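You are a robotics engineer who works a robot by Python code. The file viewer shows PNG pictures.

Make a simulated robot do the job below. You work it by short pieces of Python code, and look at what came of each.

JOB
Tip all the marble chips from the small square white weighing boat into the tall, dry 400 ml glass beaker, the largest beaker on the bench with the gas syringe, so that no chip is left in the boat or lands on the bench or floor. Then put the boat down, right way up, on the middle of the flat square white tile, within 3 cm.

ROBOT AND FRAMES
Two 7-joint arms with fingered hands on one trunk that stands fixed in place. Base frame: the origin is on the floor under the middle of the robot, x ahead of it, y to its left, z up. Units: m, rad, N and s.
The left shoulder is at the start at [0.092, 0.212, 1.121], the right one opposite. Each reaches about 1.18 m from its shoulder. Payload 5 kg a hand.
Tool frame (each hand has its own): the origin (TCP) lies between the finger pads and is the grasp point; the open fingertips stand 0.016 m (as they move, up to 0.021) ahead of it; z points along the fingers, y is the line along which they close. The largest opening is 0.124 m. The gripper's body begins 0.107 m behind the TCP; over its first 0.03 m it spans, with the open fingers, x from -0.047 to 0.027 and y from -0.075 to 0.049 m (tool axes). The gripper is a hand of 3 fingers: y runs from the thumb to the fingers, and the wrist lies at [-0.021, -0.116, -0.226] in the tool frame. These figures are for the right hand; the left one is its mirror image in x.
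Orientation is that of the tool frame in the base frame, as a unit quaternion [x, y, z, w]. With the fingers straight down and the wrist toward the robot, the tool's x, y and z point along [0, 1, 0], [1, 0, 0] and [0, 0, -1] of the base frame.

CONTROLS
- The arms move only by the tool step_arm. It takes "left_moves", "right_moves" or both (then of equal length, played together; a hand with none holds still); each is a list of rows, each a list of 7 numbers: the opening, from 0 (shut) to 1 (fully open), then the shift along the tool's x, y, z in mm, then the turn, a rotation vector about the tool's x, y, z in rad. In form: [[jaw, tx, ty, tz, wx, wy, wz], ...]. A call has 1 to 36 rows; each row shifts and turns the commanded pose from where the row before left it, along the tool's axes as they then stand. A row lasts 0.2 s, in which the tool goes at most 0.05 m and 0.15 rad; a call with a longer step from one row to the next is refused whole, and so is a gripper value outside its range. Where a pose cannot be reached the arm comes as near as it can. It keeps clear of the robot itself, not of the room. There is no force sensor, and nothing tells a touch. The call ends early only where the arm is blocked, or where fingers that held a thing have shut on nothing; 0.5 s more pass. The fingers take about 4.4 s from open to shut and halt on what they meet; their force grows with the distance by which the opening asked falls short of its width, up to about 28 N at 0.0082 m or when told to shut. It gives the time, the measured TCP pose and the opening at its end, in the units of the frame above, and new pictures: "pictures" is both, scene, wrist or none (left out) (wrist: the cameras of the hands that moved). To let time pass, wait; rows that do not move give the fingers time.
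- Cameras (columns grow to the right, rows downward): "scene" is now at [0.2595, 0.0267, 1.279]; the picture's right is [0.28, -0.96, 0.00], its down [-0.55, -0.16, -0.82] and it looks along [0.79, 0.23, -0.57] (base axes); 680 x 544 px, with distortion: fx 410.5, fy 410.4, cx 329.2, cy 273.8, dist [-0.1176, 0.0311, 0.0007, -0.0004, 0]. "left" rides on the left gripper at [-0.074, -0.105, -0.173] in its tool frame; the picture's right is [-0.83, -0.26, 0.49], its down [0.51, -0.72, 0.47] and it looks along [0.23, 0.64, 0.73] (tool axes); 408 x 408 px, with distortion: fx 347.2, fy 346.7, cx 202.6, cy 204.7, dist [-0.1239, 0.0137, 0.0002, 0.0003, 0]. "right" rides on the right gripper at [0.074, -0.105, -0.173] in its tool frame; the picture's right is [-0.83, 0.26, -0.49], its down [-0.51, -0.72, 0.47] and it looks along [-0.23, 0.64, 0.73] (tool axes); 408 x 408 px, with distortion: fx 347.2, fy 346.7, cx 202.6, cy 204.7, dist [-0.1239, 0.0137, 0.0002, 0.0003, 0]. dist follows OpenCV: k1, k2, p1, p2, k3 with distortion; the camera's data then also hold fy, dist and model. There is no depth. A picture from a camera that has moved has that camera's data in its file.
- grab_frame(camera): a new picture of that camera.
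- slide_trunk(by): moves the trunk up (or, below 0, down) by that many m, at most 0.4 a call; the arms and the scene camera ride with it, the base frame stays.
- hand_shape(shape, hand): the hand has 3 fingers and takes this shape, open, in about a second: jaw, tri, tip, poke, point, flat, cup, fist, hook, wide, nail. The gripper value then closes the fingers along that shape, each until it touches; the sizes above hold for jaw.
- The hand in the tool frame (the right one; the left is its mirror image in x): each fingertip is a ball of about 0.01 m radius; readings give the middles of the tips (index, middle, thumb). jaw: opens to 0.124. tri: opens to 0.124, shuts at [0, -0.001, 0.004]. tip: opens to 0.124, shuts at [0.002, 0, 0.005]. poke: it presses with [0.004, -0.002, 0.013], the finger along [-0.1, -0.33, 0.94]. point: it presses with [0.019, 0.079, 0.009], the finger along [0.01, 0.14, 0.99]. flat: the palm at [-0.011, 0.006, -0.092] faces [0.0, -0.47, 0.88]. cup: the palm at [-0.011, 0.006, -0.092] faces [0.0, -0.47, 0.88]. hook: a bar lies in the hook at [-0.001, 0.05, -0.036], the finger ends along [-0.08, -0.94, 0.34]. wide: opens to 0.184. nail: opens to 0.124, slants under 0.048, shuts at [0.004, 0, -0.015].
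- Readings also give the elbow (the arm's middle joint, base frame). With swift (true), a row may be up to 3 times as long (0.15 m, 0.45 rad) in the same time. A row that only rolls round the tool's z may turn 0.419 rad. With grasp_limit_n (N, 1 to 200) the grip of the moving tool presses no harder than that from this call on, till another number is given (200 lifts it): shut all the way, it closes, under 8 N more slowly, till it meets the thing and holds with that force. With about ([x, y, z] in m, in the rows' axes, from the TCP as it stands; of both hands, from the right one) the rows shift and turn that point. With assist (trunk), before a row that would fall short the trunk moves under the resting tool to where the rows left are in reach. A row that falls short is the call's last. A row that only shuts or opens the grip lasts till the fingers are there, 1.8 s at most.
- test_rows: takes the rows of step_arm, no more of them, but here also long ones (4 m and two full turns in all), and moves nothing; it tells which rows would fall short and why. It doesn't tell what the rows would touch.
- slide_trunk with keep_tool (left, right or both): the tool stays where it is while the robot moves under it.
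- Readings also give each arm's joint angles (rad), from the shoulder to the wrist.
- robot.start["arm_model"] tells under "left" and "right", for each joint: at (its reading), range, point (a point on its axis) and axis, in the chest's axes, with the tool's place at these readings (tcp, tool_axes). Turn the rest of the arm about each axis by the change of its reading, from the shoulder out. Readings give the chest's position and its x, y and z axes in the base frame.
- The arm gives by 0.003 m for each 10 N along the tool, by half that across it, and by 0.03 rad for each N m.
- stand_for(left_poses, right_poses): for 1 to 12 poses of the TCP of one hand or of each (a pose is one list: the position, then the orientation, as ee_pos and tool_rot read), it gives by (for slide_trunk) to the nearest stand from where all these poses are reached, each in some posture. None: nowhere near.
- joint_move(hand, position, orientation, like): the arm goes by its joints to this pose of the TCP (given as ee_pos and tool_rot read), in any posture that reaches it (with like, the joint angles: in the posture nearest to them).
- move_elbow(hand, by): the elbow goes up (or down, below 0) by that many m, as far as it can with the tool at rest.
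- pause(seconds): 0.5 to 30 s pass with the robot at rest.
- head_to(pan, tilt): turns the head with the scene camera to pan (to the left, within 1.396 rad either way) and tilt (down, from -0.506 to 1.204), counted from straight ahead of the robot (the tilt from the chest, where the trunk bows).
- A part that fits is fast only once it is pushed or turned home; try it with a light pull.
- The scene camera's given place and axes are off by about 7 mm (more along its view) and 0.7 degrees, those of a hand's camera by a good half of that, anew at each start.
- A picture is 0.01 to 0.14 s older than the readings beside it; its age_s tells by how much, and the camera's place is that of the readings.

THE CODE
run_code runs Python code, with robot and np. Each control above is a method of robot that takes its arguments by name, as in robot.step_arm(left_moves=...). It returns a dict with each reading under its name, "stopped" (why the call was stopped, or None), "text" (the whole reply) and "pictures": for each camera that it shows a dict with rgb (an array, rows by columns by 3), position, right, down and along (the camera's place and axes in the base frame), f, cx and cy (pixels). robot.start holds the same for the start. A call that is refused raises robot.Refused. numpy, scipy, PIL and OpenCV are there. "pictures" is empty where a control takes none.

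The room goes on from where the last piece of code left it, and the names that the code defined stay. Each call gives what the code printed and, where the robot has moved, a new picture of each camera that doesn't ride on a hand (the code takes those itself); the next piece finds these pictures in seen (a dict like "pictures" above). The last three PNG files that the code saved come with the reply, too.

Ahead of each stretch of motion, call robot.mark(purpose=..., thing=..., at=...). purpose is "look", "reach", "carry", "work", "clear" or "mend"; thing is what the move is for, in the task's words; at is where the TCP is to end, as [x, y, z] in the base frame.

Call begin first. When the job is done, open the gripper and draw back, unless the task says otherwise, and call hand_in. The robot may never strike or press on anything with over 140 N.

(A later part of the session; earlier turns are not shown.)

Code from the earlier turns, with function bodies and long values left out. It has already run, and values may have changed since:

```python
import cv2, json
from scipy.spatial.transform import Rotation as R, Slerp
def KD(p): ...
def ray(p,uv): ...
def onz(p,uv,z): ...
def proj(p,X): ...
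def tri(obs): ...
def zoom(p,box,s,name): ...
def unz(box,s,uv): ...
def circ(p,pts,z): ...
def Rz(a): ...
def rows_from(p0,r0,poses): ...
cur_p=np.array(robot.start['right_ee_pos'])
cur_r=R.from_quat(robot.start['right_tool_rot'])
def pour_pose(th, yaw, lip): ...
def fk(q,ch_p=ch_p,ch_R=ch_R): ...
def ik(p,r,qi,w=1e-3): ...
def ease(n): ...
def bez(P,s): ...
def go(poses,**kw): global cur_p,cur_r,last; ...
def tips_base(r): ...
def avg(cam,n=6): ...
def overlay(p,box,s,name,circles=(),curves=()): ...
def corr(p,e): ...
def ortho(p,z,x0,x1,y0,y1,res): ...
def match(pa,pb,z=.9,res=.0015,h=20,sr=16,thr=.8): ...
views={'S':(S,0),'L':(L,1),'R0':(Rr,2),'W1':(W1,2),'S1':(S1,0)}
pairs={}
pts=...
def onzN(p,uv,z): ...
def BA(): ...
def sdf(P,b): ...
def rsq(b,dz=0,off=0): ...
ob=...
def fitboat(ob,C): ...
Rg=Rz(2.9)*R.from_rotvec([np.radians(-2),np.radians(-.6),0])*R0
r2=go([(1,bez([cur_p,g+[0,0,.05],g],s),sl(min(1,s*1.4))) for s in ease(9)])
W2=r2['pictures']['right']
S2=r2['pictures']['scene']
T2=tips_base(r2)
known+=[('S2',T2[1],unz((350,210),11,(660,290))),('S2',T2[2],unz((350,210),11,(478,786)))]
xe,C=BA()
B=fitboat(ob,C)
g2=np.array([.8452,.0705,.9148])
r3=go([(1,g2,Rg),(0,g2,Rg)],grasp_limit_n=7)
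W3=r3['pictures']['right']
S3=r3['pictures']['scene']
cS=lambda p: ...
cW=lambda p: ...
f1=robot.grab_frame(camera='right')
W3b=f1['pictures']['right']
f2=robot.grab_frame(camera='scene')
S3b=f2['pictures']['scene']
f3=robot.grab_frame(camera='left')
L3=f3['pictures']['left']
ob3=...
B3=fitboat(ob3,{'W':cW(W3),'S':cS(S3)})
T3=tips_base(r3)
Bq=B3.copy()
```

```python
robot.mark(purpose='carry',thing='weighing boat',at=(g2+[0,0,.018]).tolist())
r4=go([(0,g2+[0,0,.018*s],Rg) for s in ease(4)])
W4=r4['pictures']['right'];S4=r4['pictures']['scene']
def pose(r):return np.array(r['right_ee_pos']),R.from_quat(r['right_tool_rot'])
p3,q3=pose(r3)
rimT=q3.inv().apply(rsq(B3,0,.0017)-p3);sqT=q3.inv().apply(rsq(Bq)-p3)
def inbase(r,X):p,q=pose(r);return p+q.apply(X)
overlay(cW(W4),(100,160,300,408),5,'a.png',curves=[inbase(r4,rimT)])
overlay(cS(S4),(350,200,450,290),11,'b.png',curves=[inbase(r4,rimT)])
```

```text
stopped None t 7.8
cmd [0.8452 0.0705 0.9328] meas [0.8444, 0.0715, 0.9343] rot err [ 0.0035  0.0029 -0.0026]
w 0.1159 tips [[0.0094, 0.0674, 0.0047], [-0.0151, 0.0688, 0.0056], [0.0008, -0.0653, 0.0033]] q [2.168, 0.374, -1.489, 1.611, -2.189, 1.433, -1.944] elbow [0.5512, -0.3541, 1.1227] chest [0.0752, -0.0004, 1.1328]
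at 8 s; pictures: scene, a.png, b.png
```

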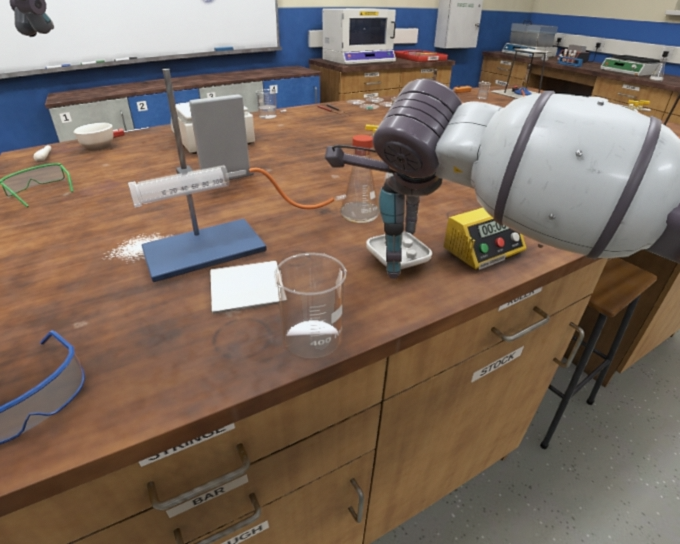

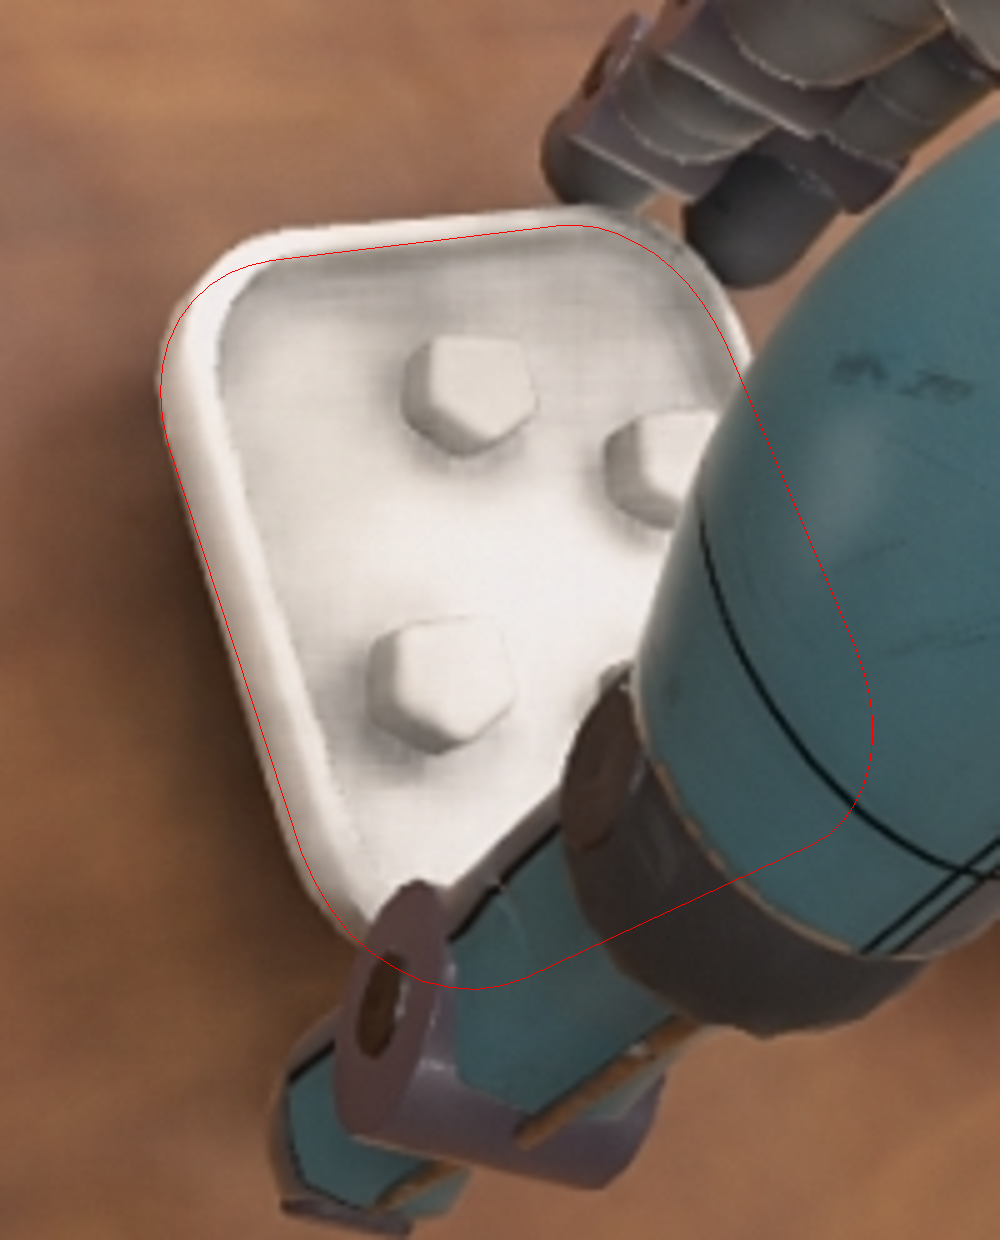

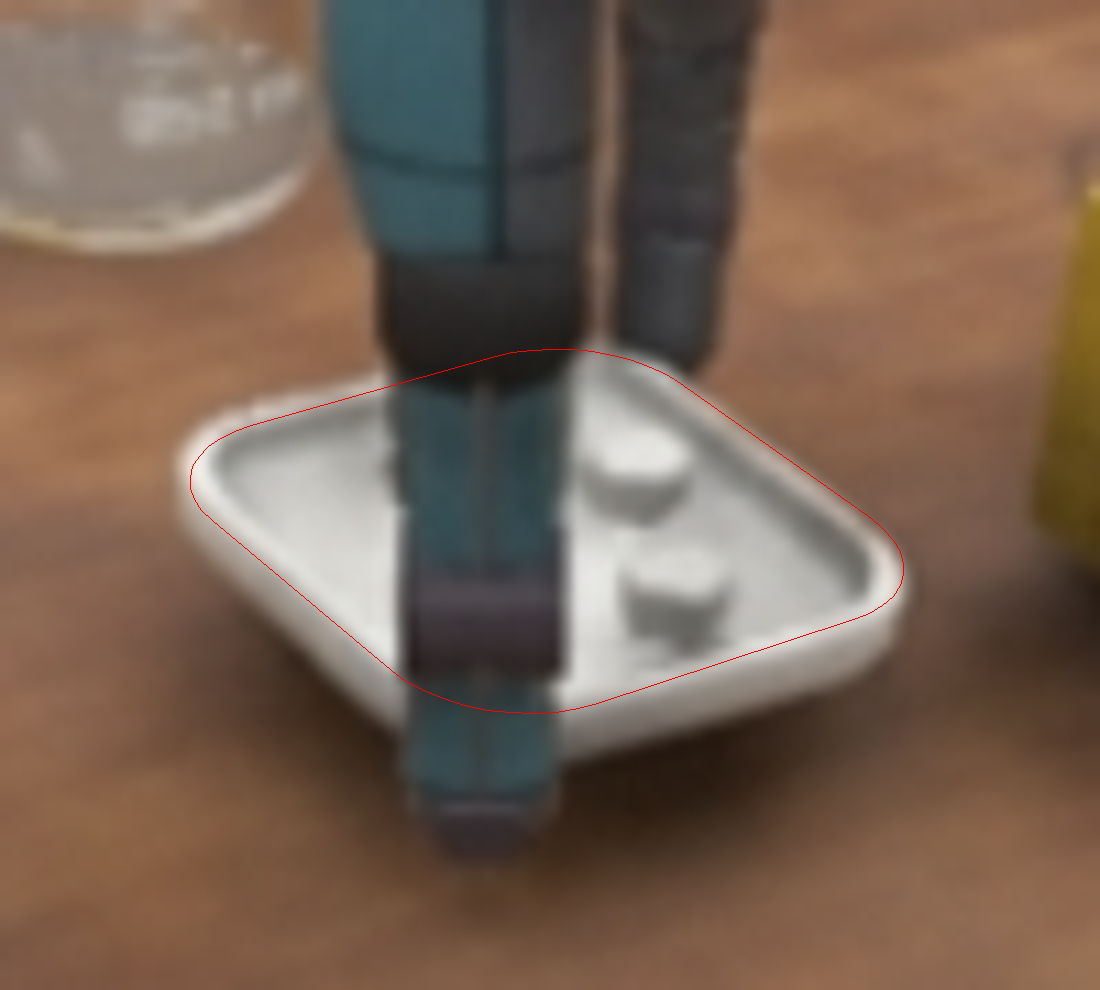

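```python
r5=robot.pause(seconds=2)
W5=robot.grab_frame(camera='right')['pictures']['right']
print(r5['right_grip_width'],r5['right_fingertips'])
feat=np.array([[145,212],[195,238],[190,297],[228,253],[134,232]],np.float32)
def drift(A,Bp):
    a=cv2.cvtColor(A['rgb'],cv2.COLOR_RGB2GRAY).astype(np.float32);b=cv2.cvtColor(Bp['rgb'],cv2.COLOR_RGB2GRAY).astype(np.float32)
    a=cv2.resize(a,None,fx=5,fy=5,interpolation=cv2.INTER_CUBIC);b=cv2.resize(b,None,fx=5,fy=5,interpolation=cv2.INTER_CUBIC)
    for x,y in (feat*5).astype(int):
        c=cv2.matchTemplate(b[y-130:y+130,x-130:x+130],a[y-80:y+80,x-80:x+80],cv2.TM_CCOEFF_NORMED)
        m,n=np.unravel_index(c.argmax(),c.shape);print((n-50)/5,(m-50)/5,round(float(c.max()),2),end=' | ')
    print()
drift(W3,W4);drift(W4,W5)
overlay(cW(W5),(100,160,300,408),5,'a.png',curves=[inbase(r4,rimT)])
```

```text
0.114 [[0.0091, 0.0659, 0.0056], [-0.0151, 0.0688, 0.0056], [0.0002, -0.0674, 0.004]]
1.0 -2.0 0.98 | 0.4 -1.6 0.98 | 0.0 -1.4 1.0 | 0.2 -0.2 0.99 | 0.8 -1.8 0.98 | 
-0.8 1.6 1.0 | -0.2 1.2 0.99 | 0.2 1.4 0.99 | 0.6 0.8 0.99 | -0.8 1.6 1.0 |
at 10 s; pictures: scene, a.png
```

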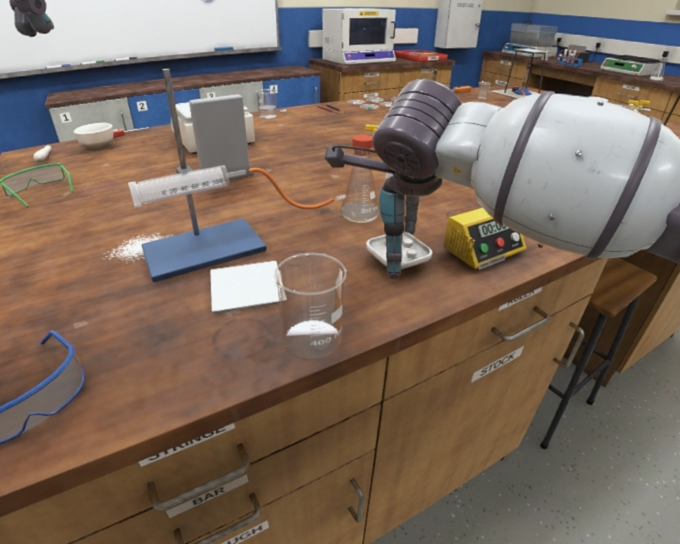

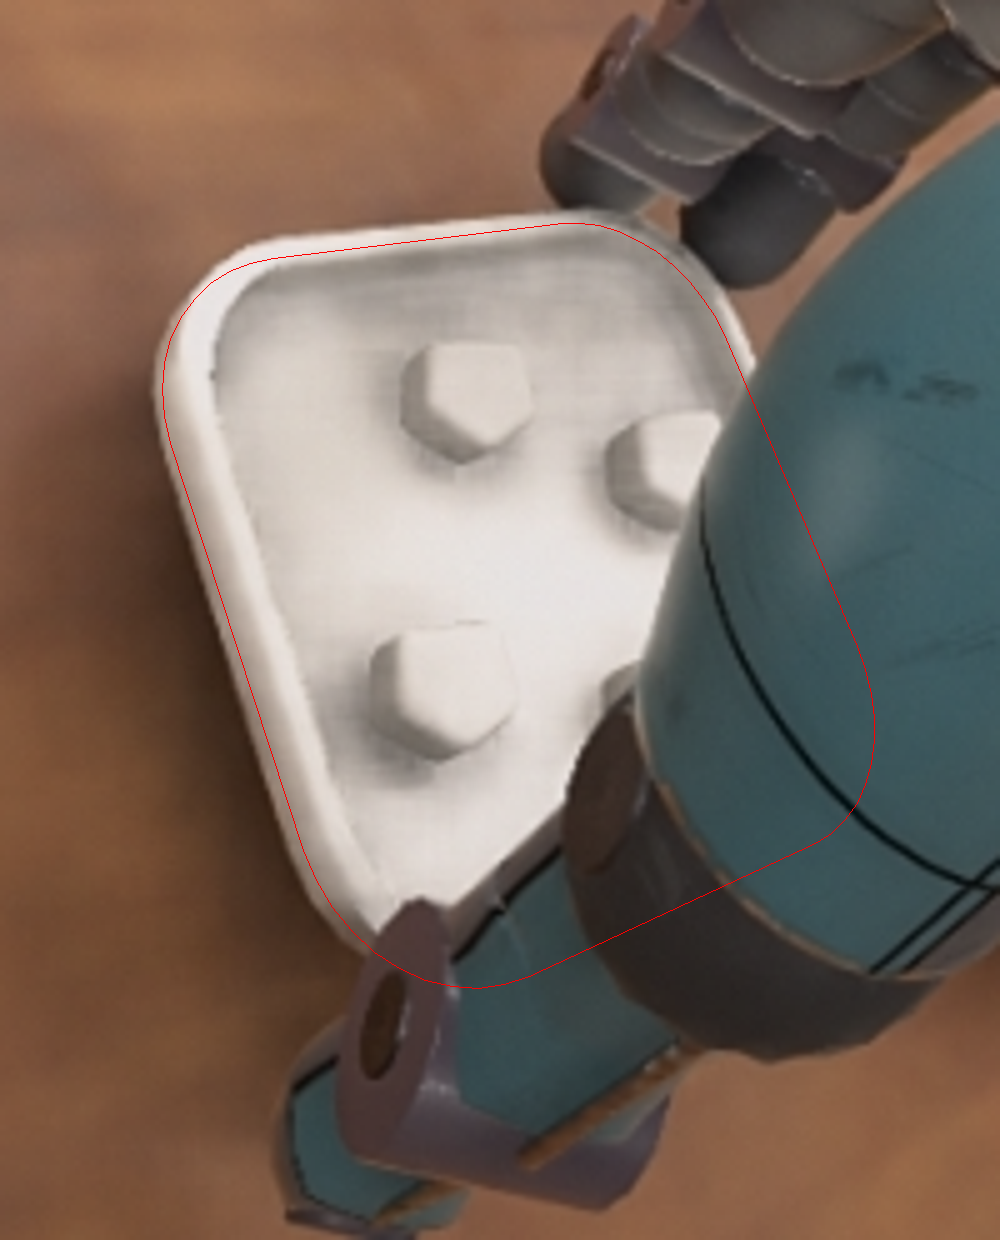

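```python
r6=robot.pause(seconds=2)
W6=robot.grab_frame(camera='right')['pictures']['right']
print(r6['right_grip_width'],r6['right_fingertips'])
feat=np.array([[145,212],[195,238],[190,297],[228,253],[177,366],[218,322]],np.float32)
drift(W5,W6)
overlay(cW(W6),(100,160,300,408),5,'a.png',curves=[inbase(r4,rimT)])
```

```text
0.1149 [[0.0091, 0.0659, 0.0056], [-0.0151, 0.0688, 0.0056], [-0.0001, -0.0676, 0.0035]]
0.2 -1.2 1.0 | -0.2 -0.6 0.99 | -1.0 -0.6 1.0 | -0.8 0.0 0.99 | -1.0 -2.2 0.96 | -0.6 -2.8 1.0 |
at 12 s; pictures: scene, a.png
```

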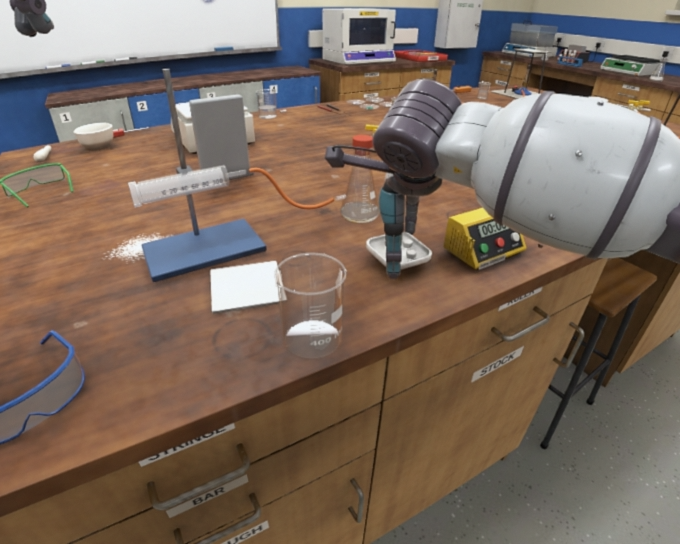

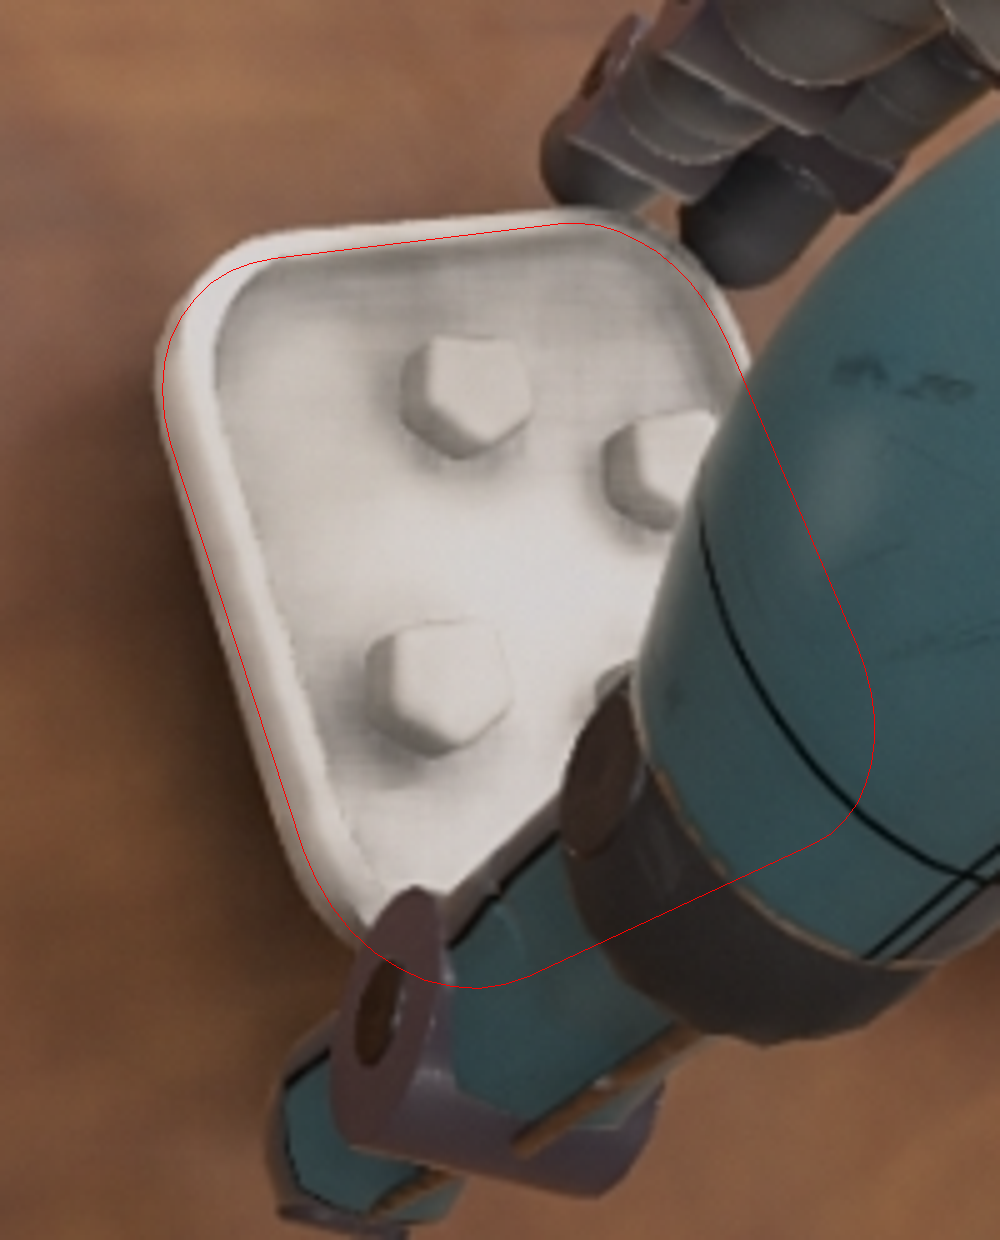

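```python
BK=np.array([.632,.152,1.010])
Bc=np.array([.8511,.0684,.912]);Rb=Rz(-.7)
lipT=Rg.inv().apply(Bc+Rb.apply([0,-.0636,0])-g2)
Rrel=Rb.inv()*Rg
YAW=4
def Rt(th,yaw=None): return Rz(YAW if yaw is None else yaw)*R.from_rotvec([np.radians(th),0,0])*Rrel
def pp(th):
    h=np.interp(th,[0,15,45,60,80,95,110,135],[.034,.028,.009,0,-.008,-.011,-.010,-.002])
    back=np.interp(th,[0,45,80,100,135],[.006,.006,.009,.012,.014])
    r=Rt(th);lip=BK+Rz(YAW).apply([0,back,h])
    return lip-r.apply(lipT),r
cor=np.array([[.0636,0,0],[0,.0636,0],[-.0636,0,0],[0,-.0636,0],[.0636,0,0]])
edge=np.vstack([np.linspace(cor[i],cor[i+1],60) for i in range(4)])
bpts=np.vstack([edge+[0,0,-d] for d in [0,.004,.008,.0115]]+[edge*k+[0,0,-.0115] for k in np.linspace(.1,.95,14)])
boatT=Rg.inv().apply(Bc+Rb.apply(bpts)-g2)
handT=np.vstack([np.linspace(a,b,15) for a,b in [([.009,.066,.005],[.015,.066,-.05]),([.015,.066,-.05],[.015,.03,-.1]),([-.015,.069,.005],[-.022,.069,-.05]),([-.022,.069,-.05],[-.025,.03,-.1]),([0,-.067,.004],[0,-.062,-.04]),([0,-.062,-.04],[-.008,-.045,-.11]),([-.032,.035,-.11],[-.032,-.06,-.11]),([-.032,.035,-.137],[-.032,-.06,-.137])]])
def dbk(P):
    rr=np.linalg.norm(P[:,:2]-BK[:2],axis=1);return np.hypot(np.maximum(np.abs(rr-.04)-.002,0),np.maximum(P[:,2]-BK[2],0)).min()
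def clear(p,r): return round(dbk(p+r.apply(boatT)),4),round(dbk(p+r.apply(handT))-.015,4),round((p+r.apply(handT))[:,2].min()-.015,3)
pe,re=pp(15)
sl=Slerp([0,1],R.concatenate([cur_r,re]))
carry=[(0,bez([cur_p,[.845,.075,1.07],[.73,.2,1.085],pe],s),sl(np.clip((s-.3)/.7,0,1))) for s in ease(16)]
print([clear(p,r)[:2] for _,p,r in carry])
for th in range(15,140,10):print(th,pp(th)[0],clear(*pp(th)))
print(robot.test_rows(right_moves=rows_from(cur_p,cur_r,carry+[(0,*pp(t)) for t in np.linspace(21,135,20)]))['text'])
```

```text
[(np.float64(0.134), np.float64(0.1121)), (np.float64(0.133), np.float64(0.1111)), (np.float64(0.1297), np.float64(0.1077)), (np.float64(0.1224), np.float64(0.1003)), (np.float64(0.11), np.float64(0.0877)), (np.float64(0.0923), np.float64(0.0708)), (np.float64(0.0724), np.float64(0.0536)), (np.float64(0.0543), np.float64(0.0398)), (np.float64(0.044), np.float64(0.0353)), (np.float64(0.0425), np.float64(0.0388)), (np.float64(0.038), np.float64(0.0388)), (np.float64(0.0308), np.float64(0.0377)), (np.float64(0.0268), np.float64(0.0415)), (np.float64(0.0251), np.float64(0.0478)), (np.float64(0.0231), np.float64(0.0482)), (np.float64(0.0223), np.float64(0.0462))]
15 [0.6213 0.2201 1.0577] (np.float64(0.0223), np.float64(0.0462), np.float64(1.036))
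25 [0.6216 0.2157 1.0619] (np.float64(0.0196), np.float64(0.0466), np.float64(1.039))
35 [0.622  0.2096 1.0653] (np.float64(0.0169), np.float64(0.046), np.float64(1.041))
45 [0.6226 0.2019 1.0674] (np.float64(0.0145), np.float64(0.0446), np.float64(1.042))
55 [0.6231 0.1937 1.0684] (np.float64(0.0124), np.float64(0.0427), np.float64(1.042))
65 [0.6238 0.1844 1.0687] (np.float64(0.0114), np.float64(0.0407), np.float64(1.042))
75 [0.6245 0.1744 1.0681] (np.float64(0.0113), np.float64(0.0385), np.float64(1.042))
85 [0.6252 0.1642 1.0666] (np.float64(0.0119), np.float64(0.0355), np.float64(1.029))
95 [0.6259 0.1543 1.0641] (np.float64(0.0128), np.float64(0.031), np.float64(1.006))
105 [0.6266 0.1442 1.0623] (np.float64(0.0146), np.float64(0.028), np.float64(0.982))
115 [0.6273 0.1342 1.0599] (np.float64(0.0147), np.float64(0.0258), np.float64(0.959))
125 [0.6279 0.1251 1.057 ] (np.float64(0.0152), np.float64(0.0244), np.float64(0.938))
135 [0.6285 0.1173 1.0524] (np.float64(0.017), np.float64(0.0229), np.float64(0.918))
every row is in reach
right fingertips at the last pose, as now bent (base frame): [[0.694, 0.116, 1.066], [0.697, 0.133, 1.048], [0.561, 0.119, 1.054]]
at 12 s; pictures: scene
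```

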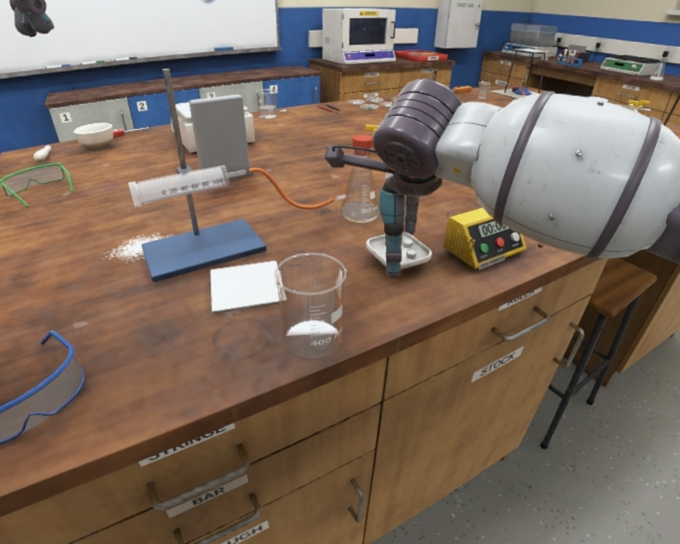

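```python
robot.mark(purpose='carry',thing='weighing boat',at=pe.tolist())
r7=go(carry)
def ring(c,r=.041):return np.array([c+[r*np.cos(a),r*np.sin(a),0] for a in np.linspace(0,2*np.pi,50)])
def show(r):
    Wn,Sn=r['pictures']['right'],r['pictures']['scene']
    Ln=robot.grab_frame(camera='left')['pictures']['left']
    p,q=pose(r);print('lip',p+q.apply(lipT))
    overlay(cW(Wn),(0,100,408,408),3,'a.png',curves=[inbase(r,rimT),ring(BK)])
    overlay(cS(Sn),(190,140,420,370),5,'b.png',curves=[inbase(r,rimT)])
    zoom(Ln,(204,100,408,408),3,'c.png')
show(r7);drift(W6,r7['pictures']['right'])
```

```text
stopped None t 15.3
cmd [0.6213 0.2201 1.0577] meas [0.6211, 0.2196, 1.0585] rot err [-0.0024  0.002  -0.0025]
w 0.1171 tips [[0.0091, 0.0659, 0.0056], [-0.0151, 0.0688, 0.0056], [-0.0001, -0.0676, 0.0035]] q [2.255, 0.246, -1.318, 1.986, -2.066, 1.607, -1.511] elbow [0.5631, -0.295, 1.1676] chest [0.0752, -0.0002, 1.1328]
lip [0.6312 0.1574 1.0389]
-10.0 -7.6 0.48 | 0.0 0.8 0.91 | -0.2 0.8 0.98 | -1.4 -0.2 0.95 | 1.2 -5.6 0.57 | -0.2 -6.6 0.99 |
at 15 s; pictures: scene, a.png, b.png, c.png
```

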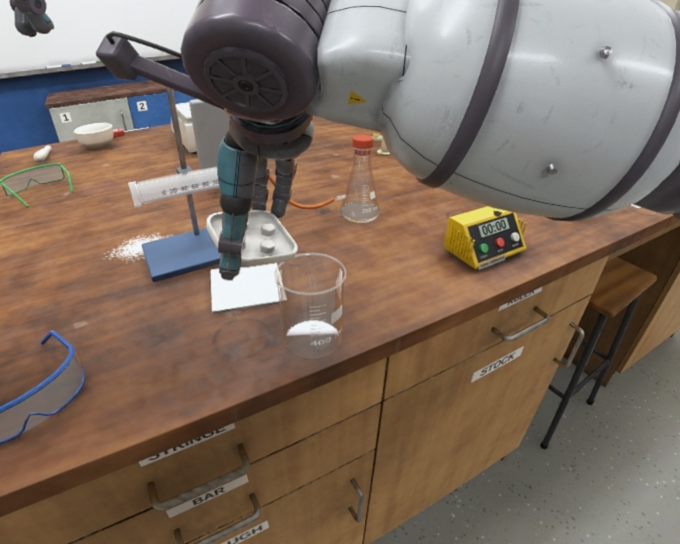

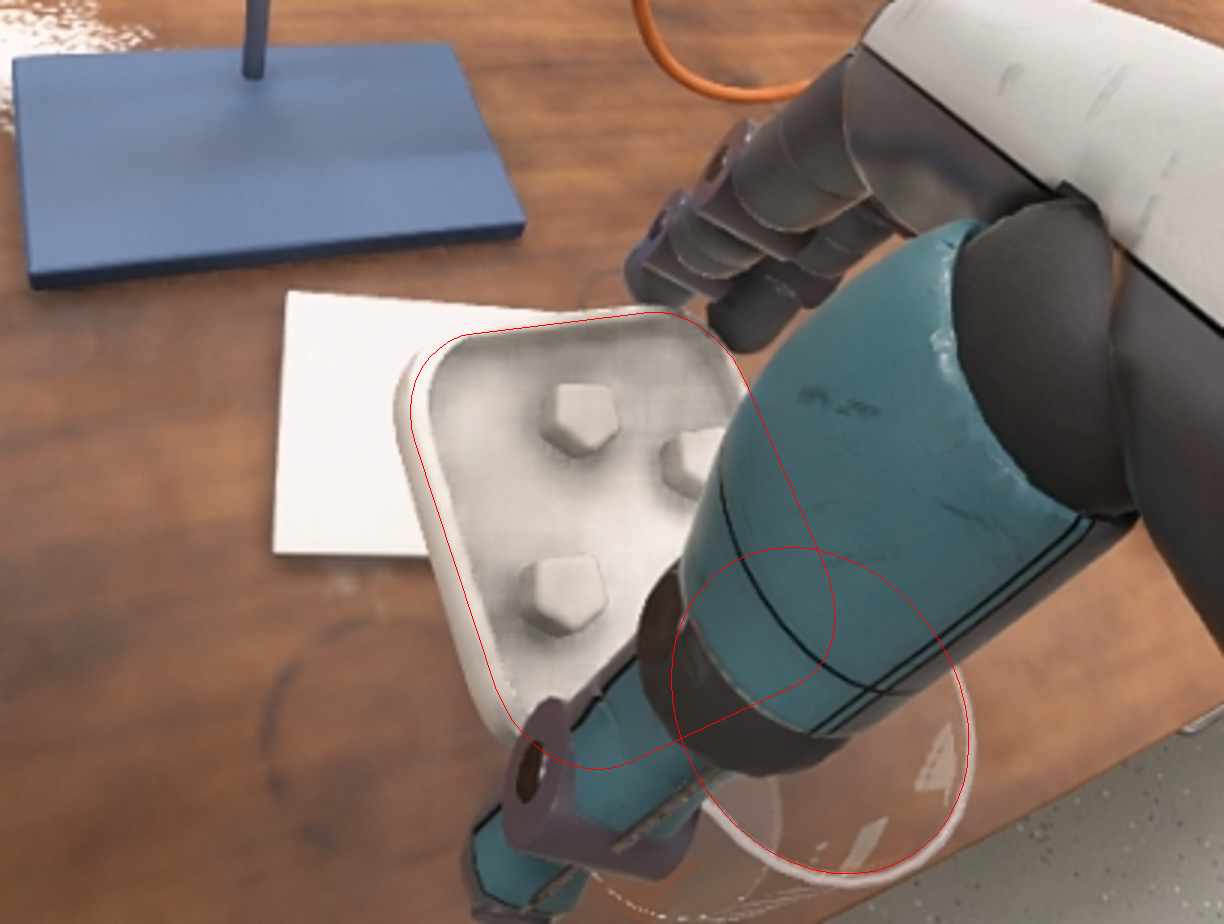

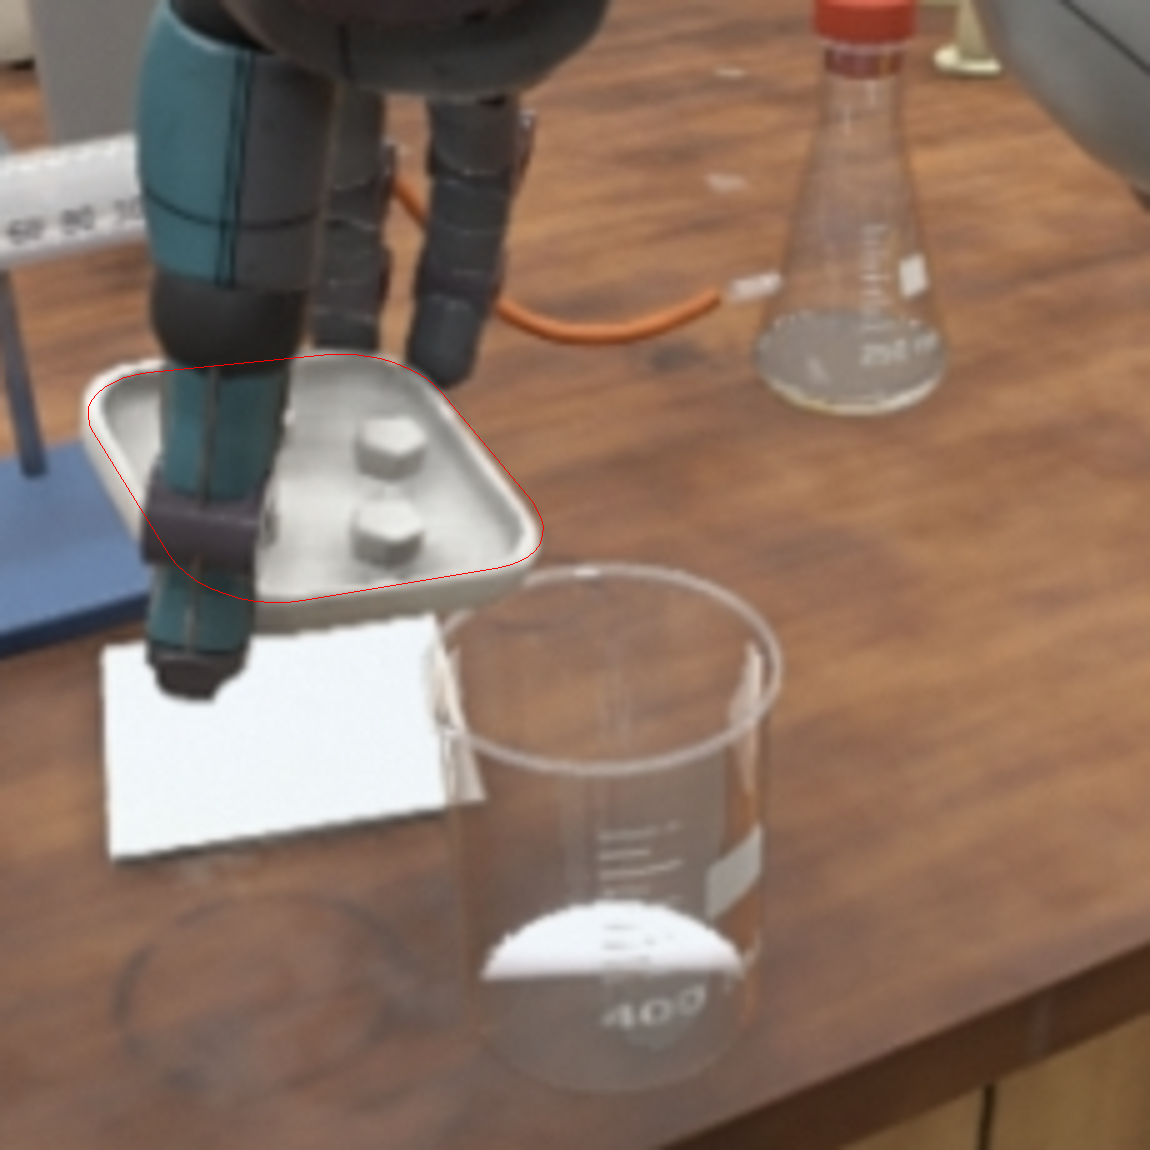

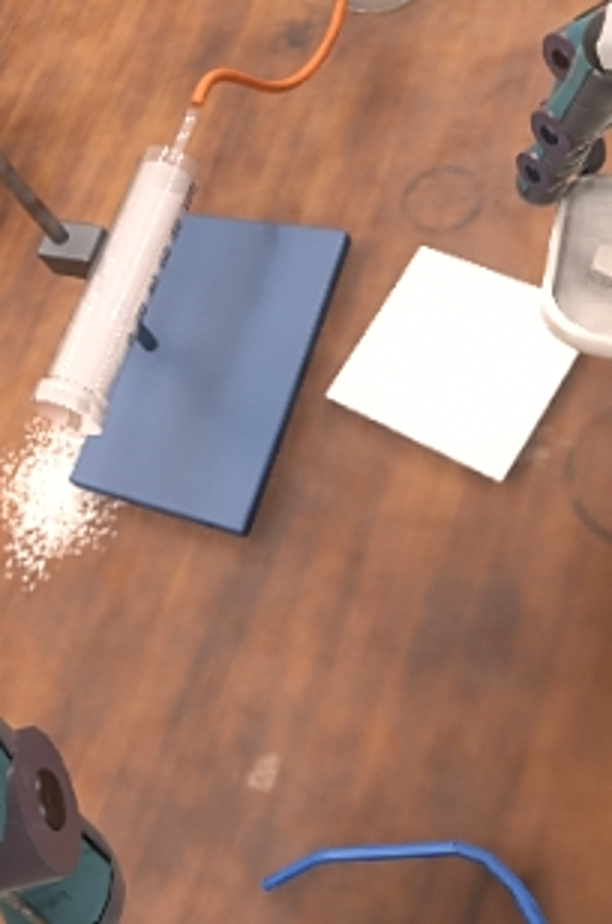

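```python
BK=np.array([.631,.1515,1.010])
robot.mark(purpose='work',thing='marble chips into the beaker',at=pp(75)[0].tolist())
r8=go([(0,*pp(t)) for t in [17,21,25,29,33,37,41,45,49,53,57,61,65,69,73,75]])
show(r8)
```

```text
stopped None t 19.1
cmd [0.6235 0.1739 1.0681] meas [0.6233, 0.1733, 1.0686] rot err [-0.0013  0.002  -0.0001]
w 0.1165 tips [[0.0081, 0.0661, 0.0059], [-0.0151, 0.0688, 0.0056], [0.0, -0.0685, 0.0043]] q [1.62, 0.592, -1.007, 2.264, -2.524, 0.826, -1.147] elbow [0.4561, -0.4509, 0.9219] chest [0.0753, -0.0005, 1.1328]
lip [0.6301 0.1594 1.0045]
at 19 s; pictures: scene, a.png, b.png, c.png
```

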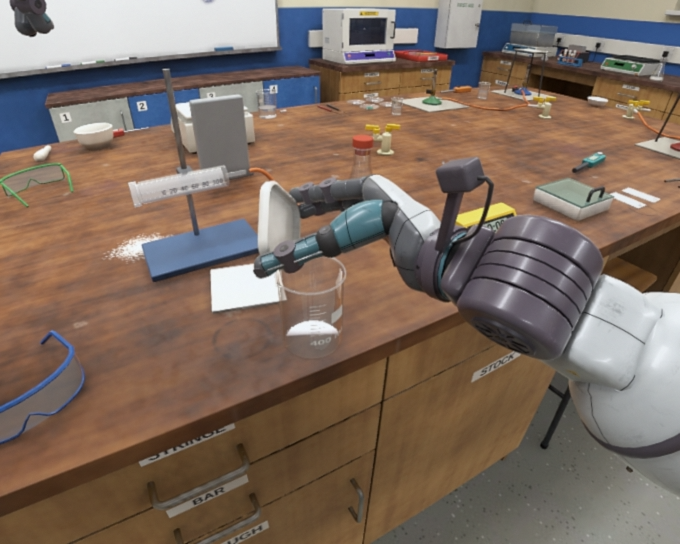

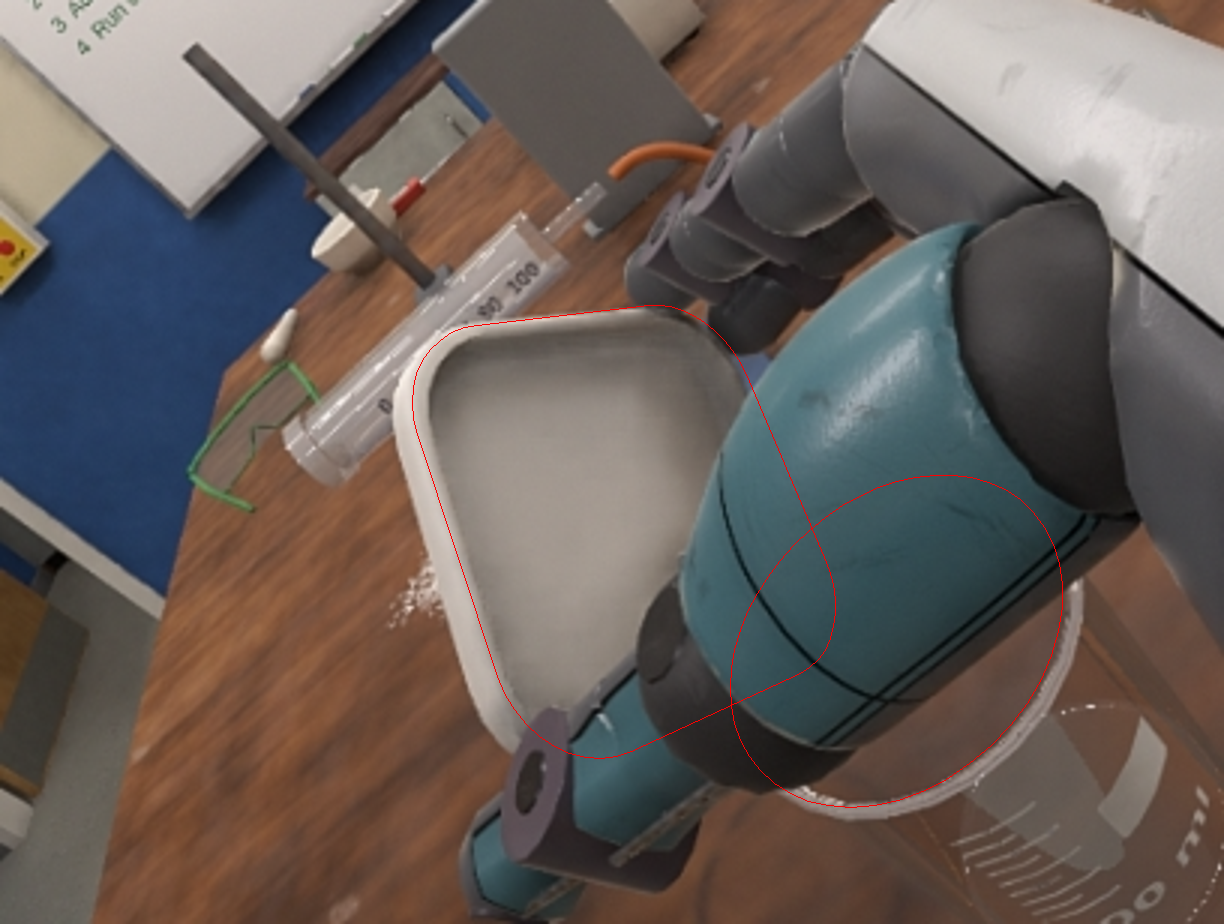

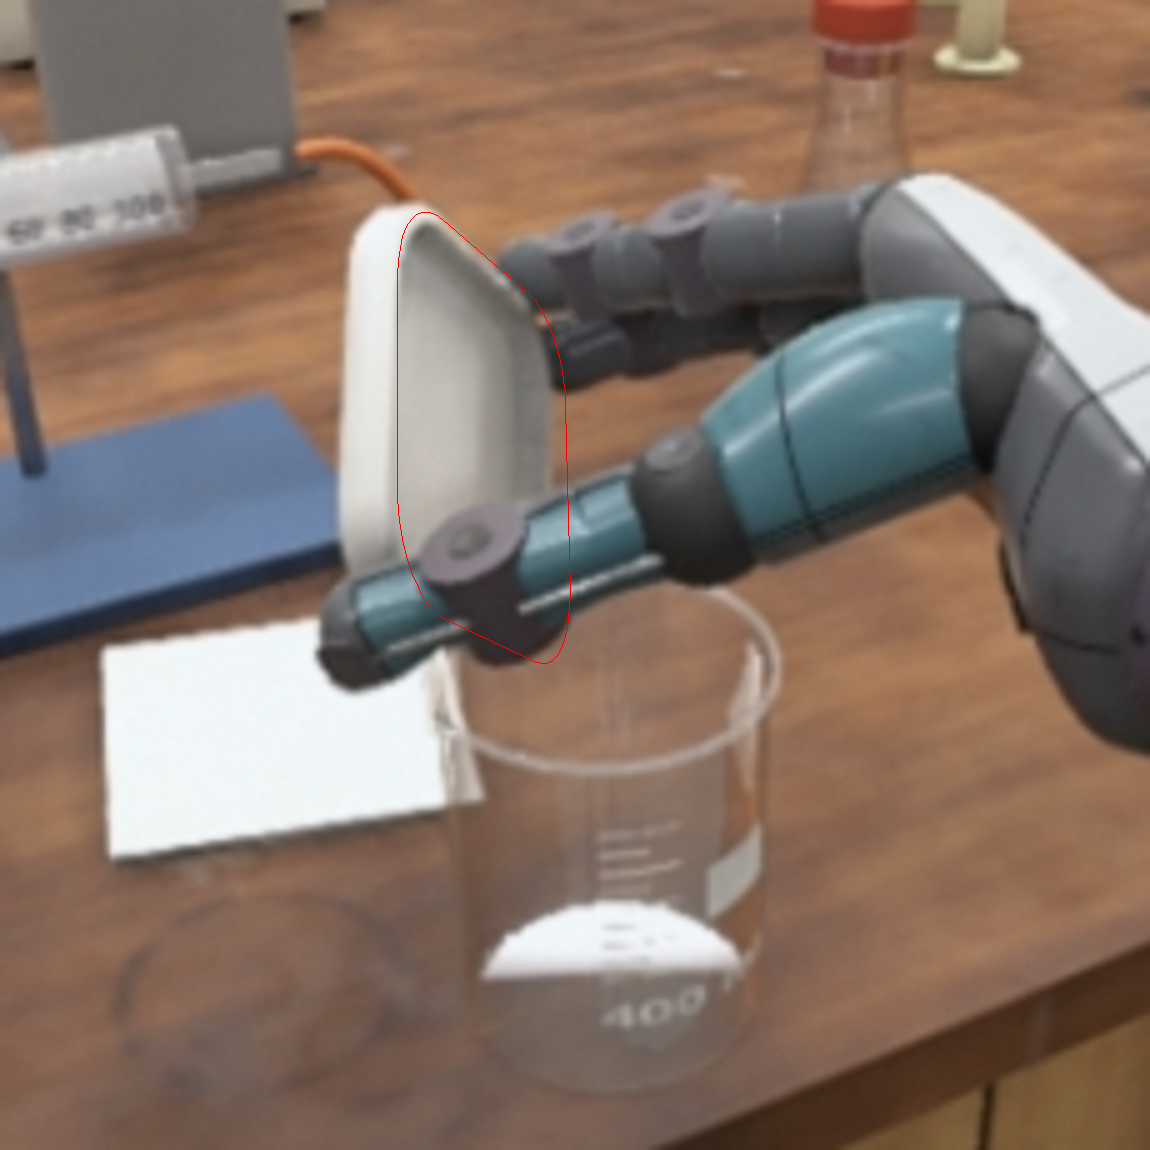

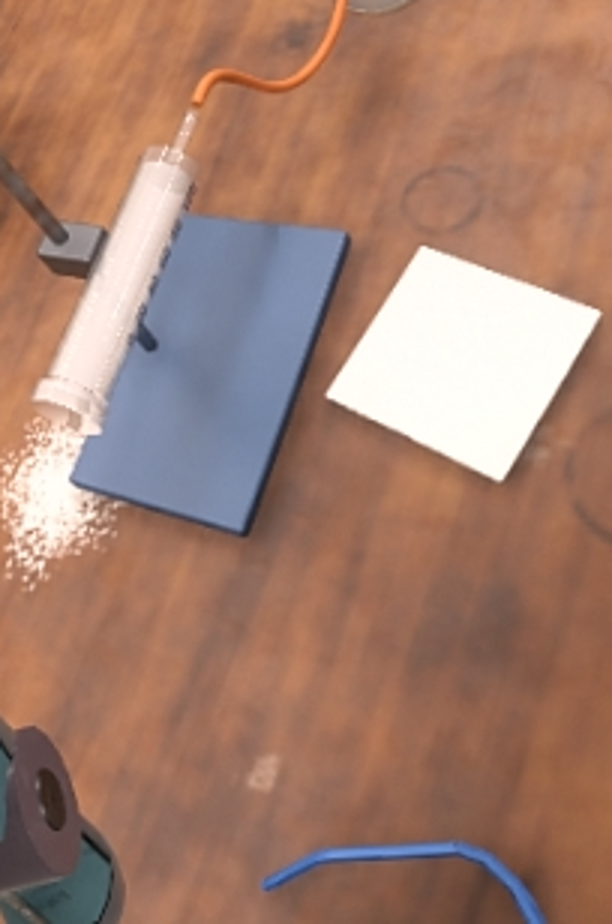

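```python
def pp2(th):
    p,r=pp(th);return p+np.array([-.001,-.005,-.001])*np.clip((th-75)/10,0,1),r
robot.mark(purpose='work',thing='marble chips into the beaker',at=pp2(120)[0].tolist())
r9=go([(0,*pp2(t)) for t in [77,81,85,89,93,97,100,103,106,109,112,115,118,120]])
show(r9)
```

```text
stopped None t 22.4
cmd [0.6256 0.124  1.0576] meas [0.6263, 0.124, 1.0575] rot err [-0.0018  0.0022  0.0023]
w 0.1165 tips [[0.0081, 0.0661, 0.0059], [-0.0151, 0.0688, 0.0056], [0.0, -0.0685, 0.0043]] q [0.934, 0.34, -0.614, 2.175, -2.482, 0.201, -1.374] elbow [0.2709, -0.3537, 0.6967] chest [0.0754, -0.0006, 1.1326]
lip [0.6295 0.1595 1.002 ]
at 22 s; pictures: scene, a.png, b.png, c.png
```

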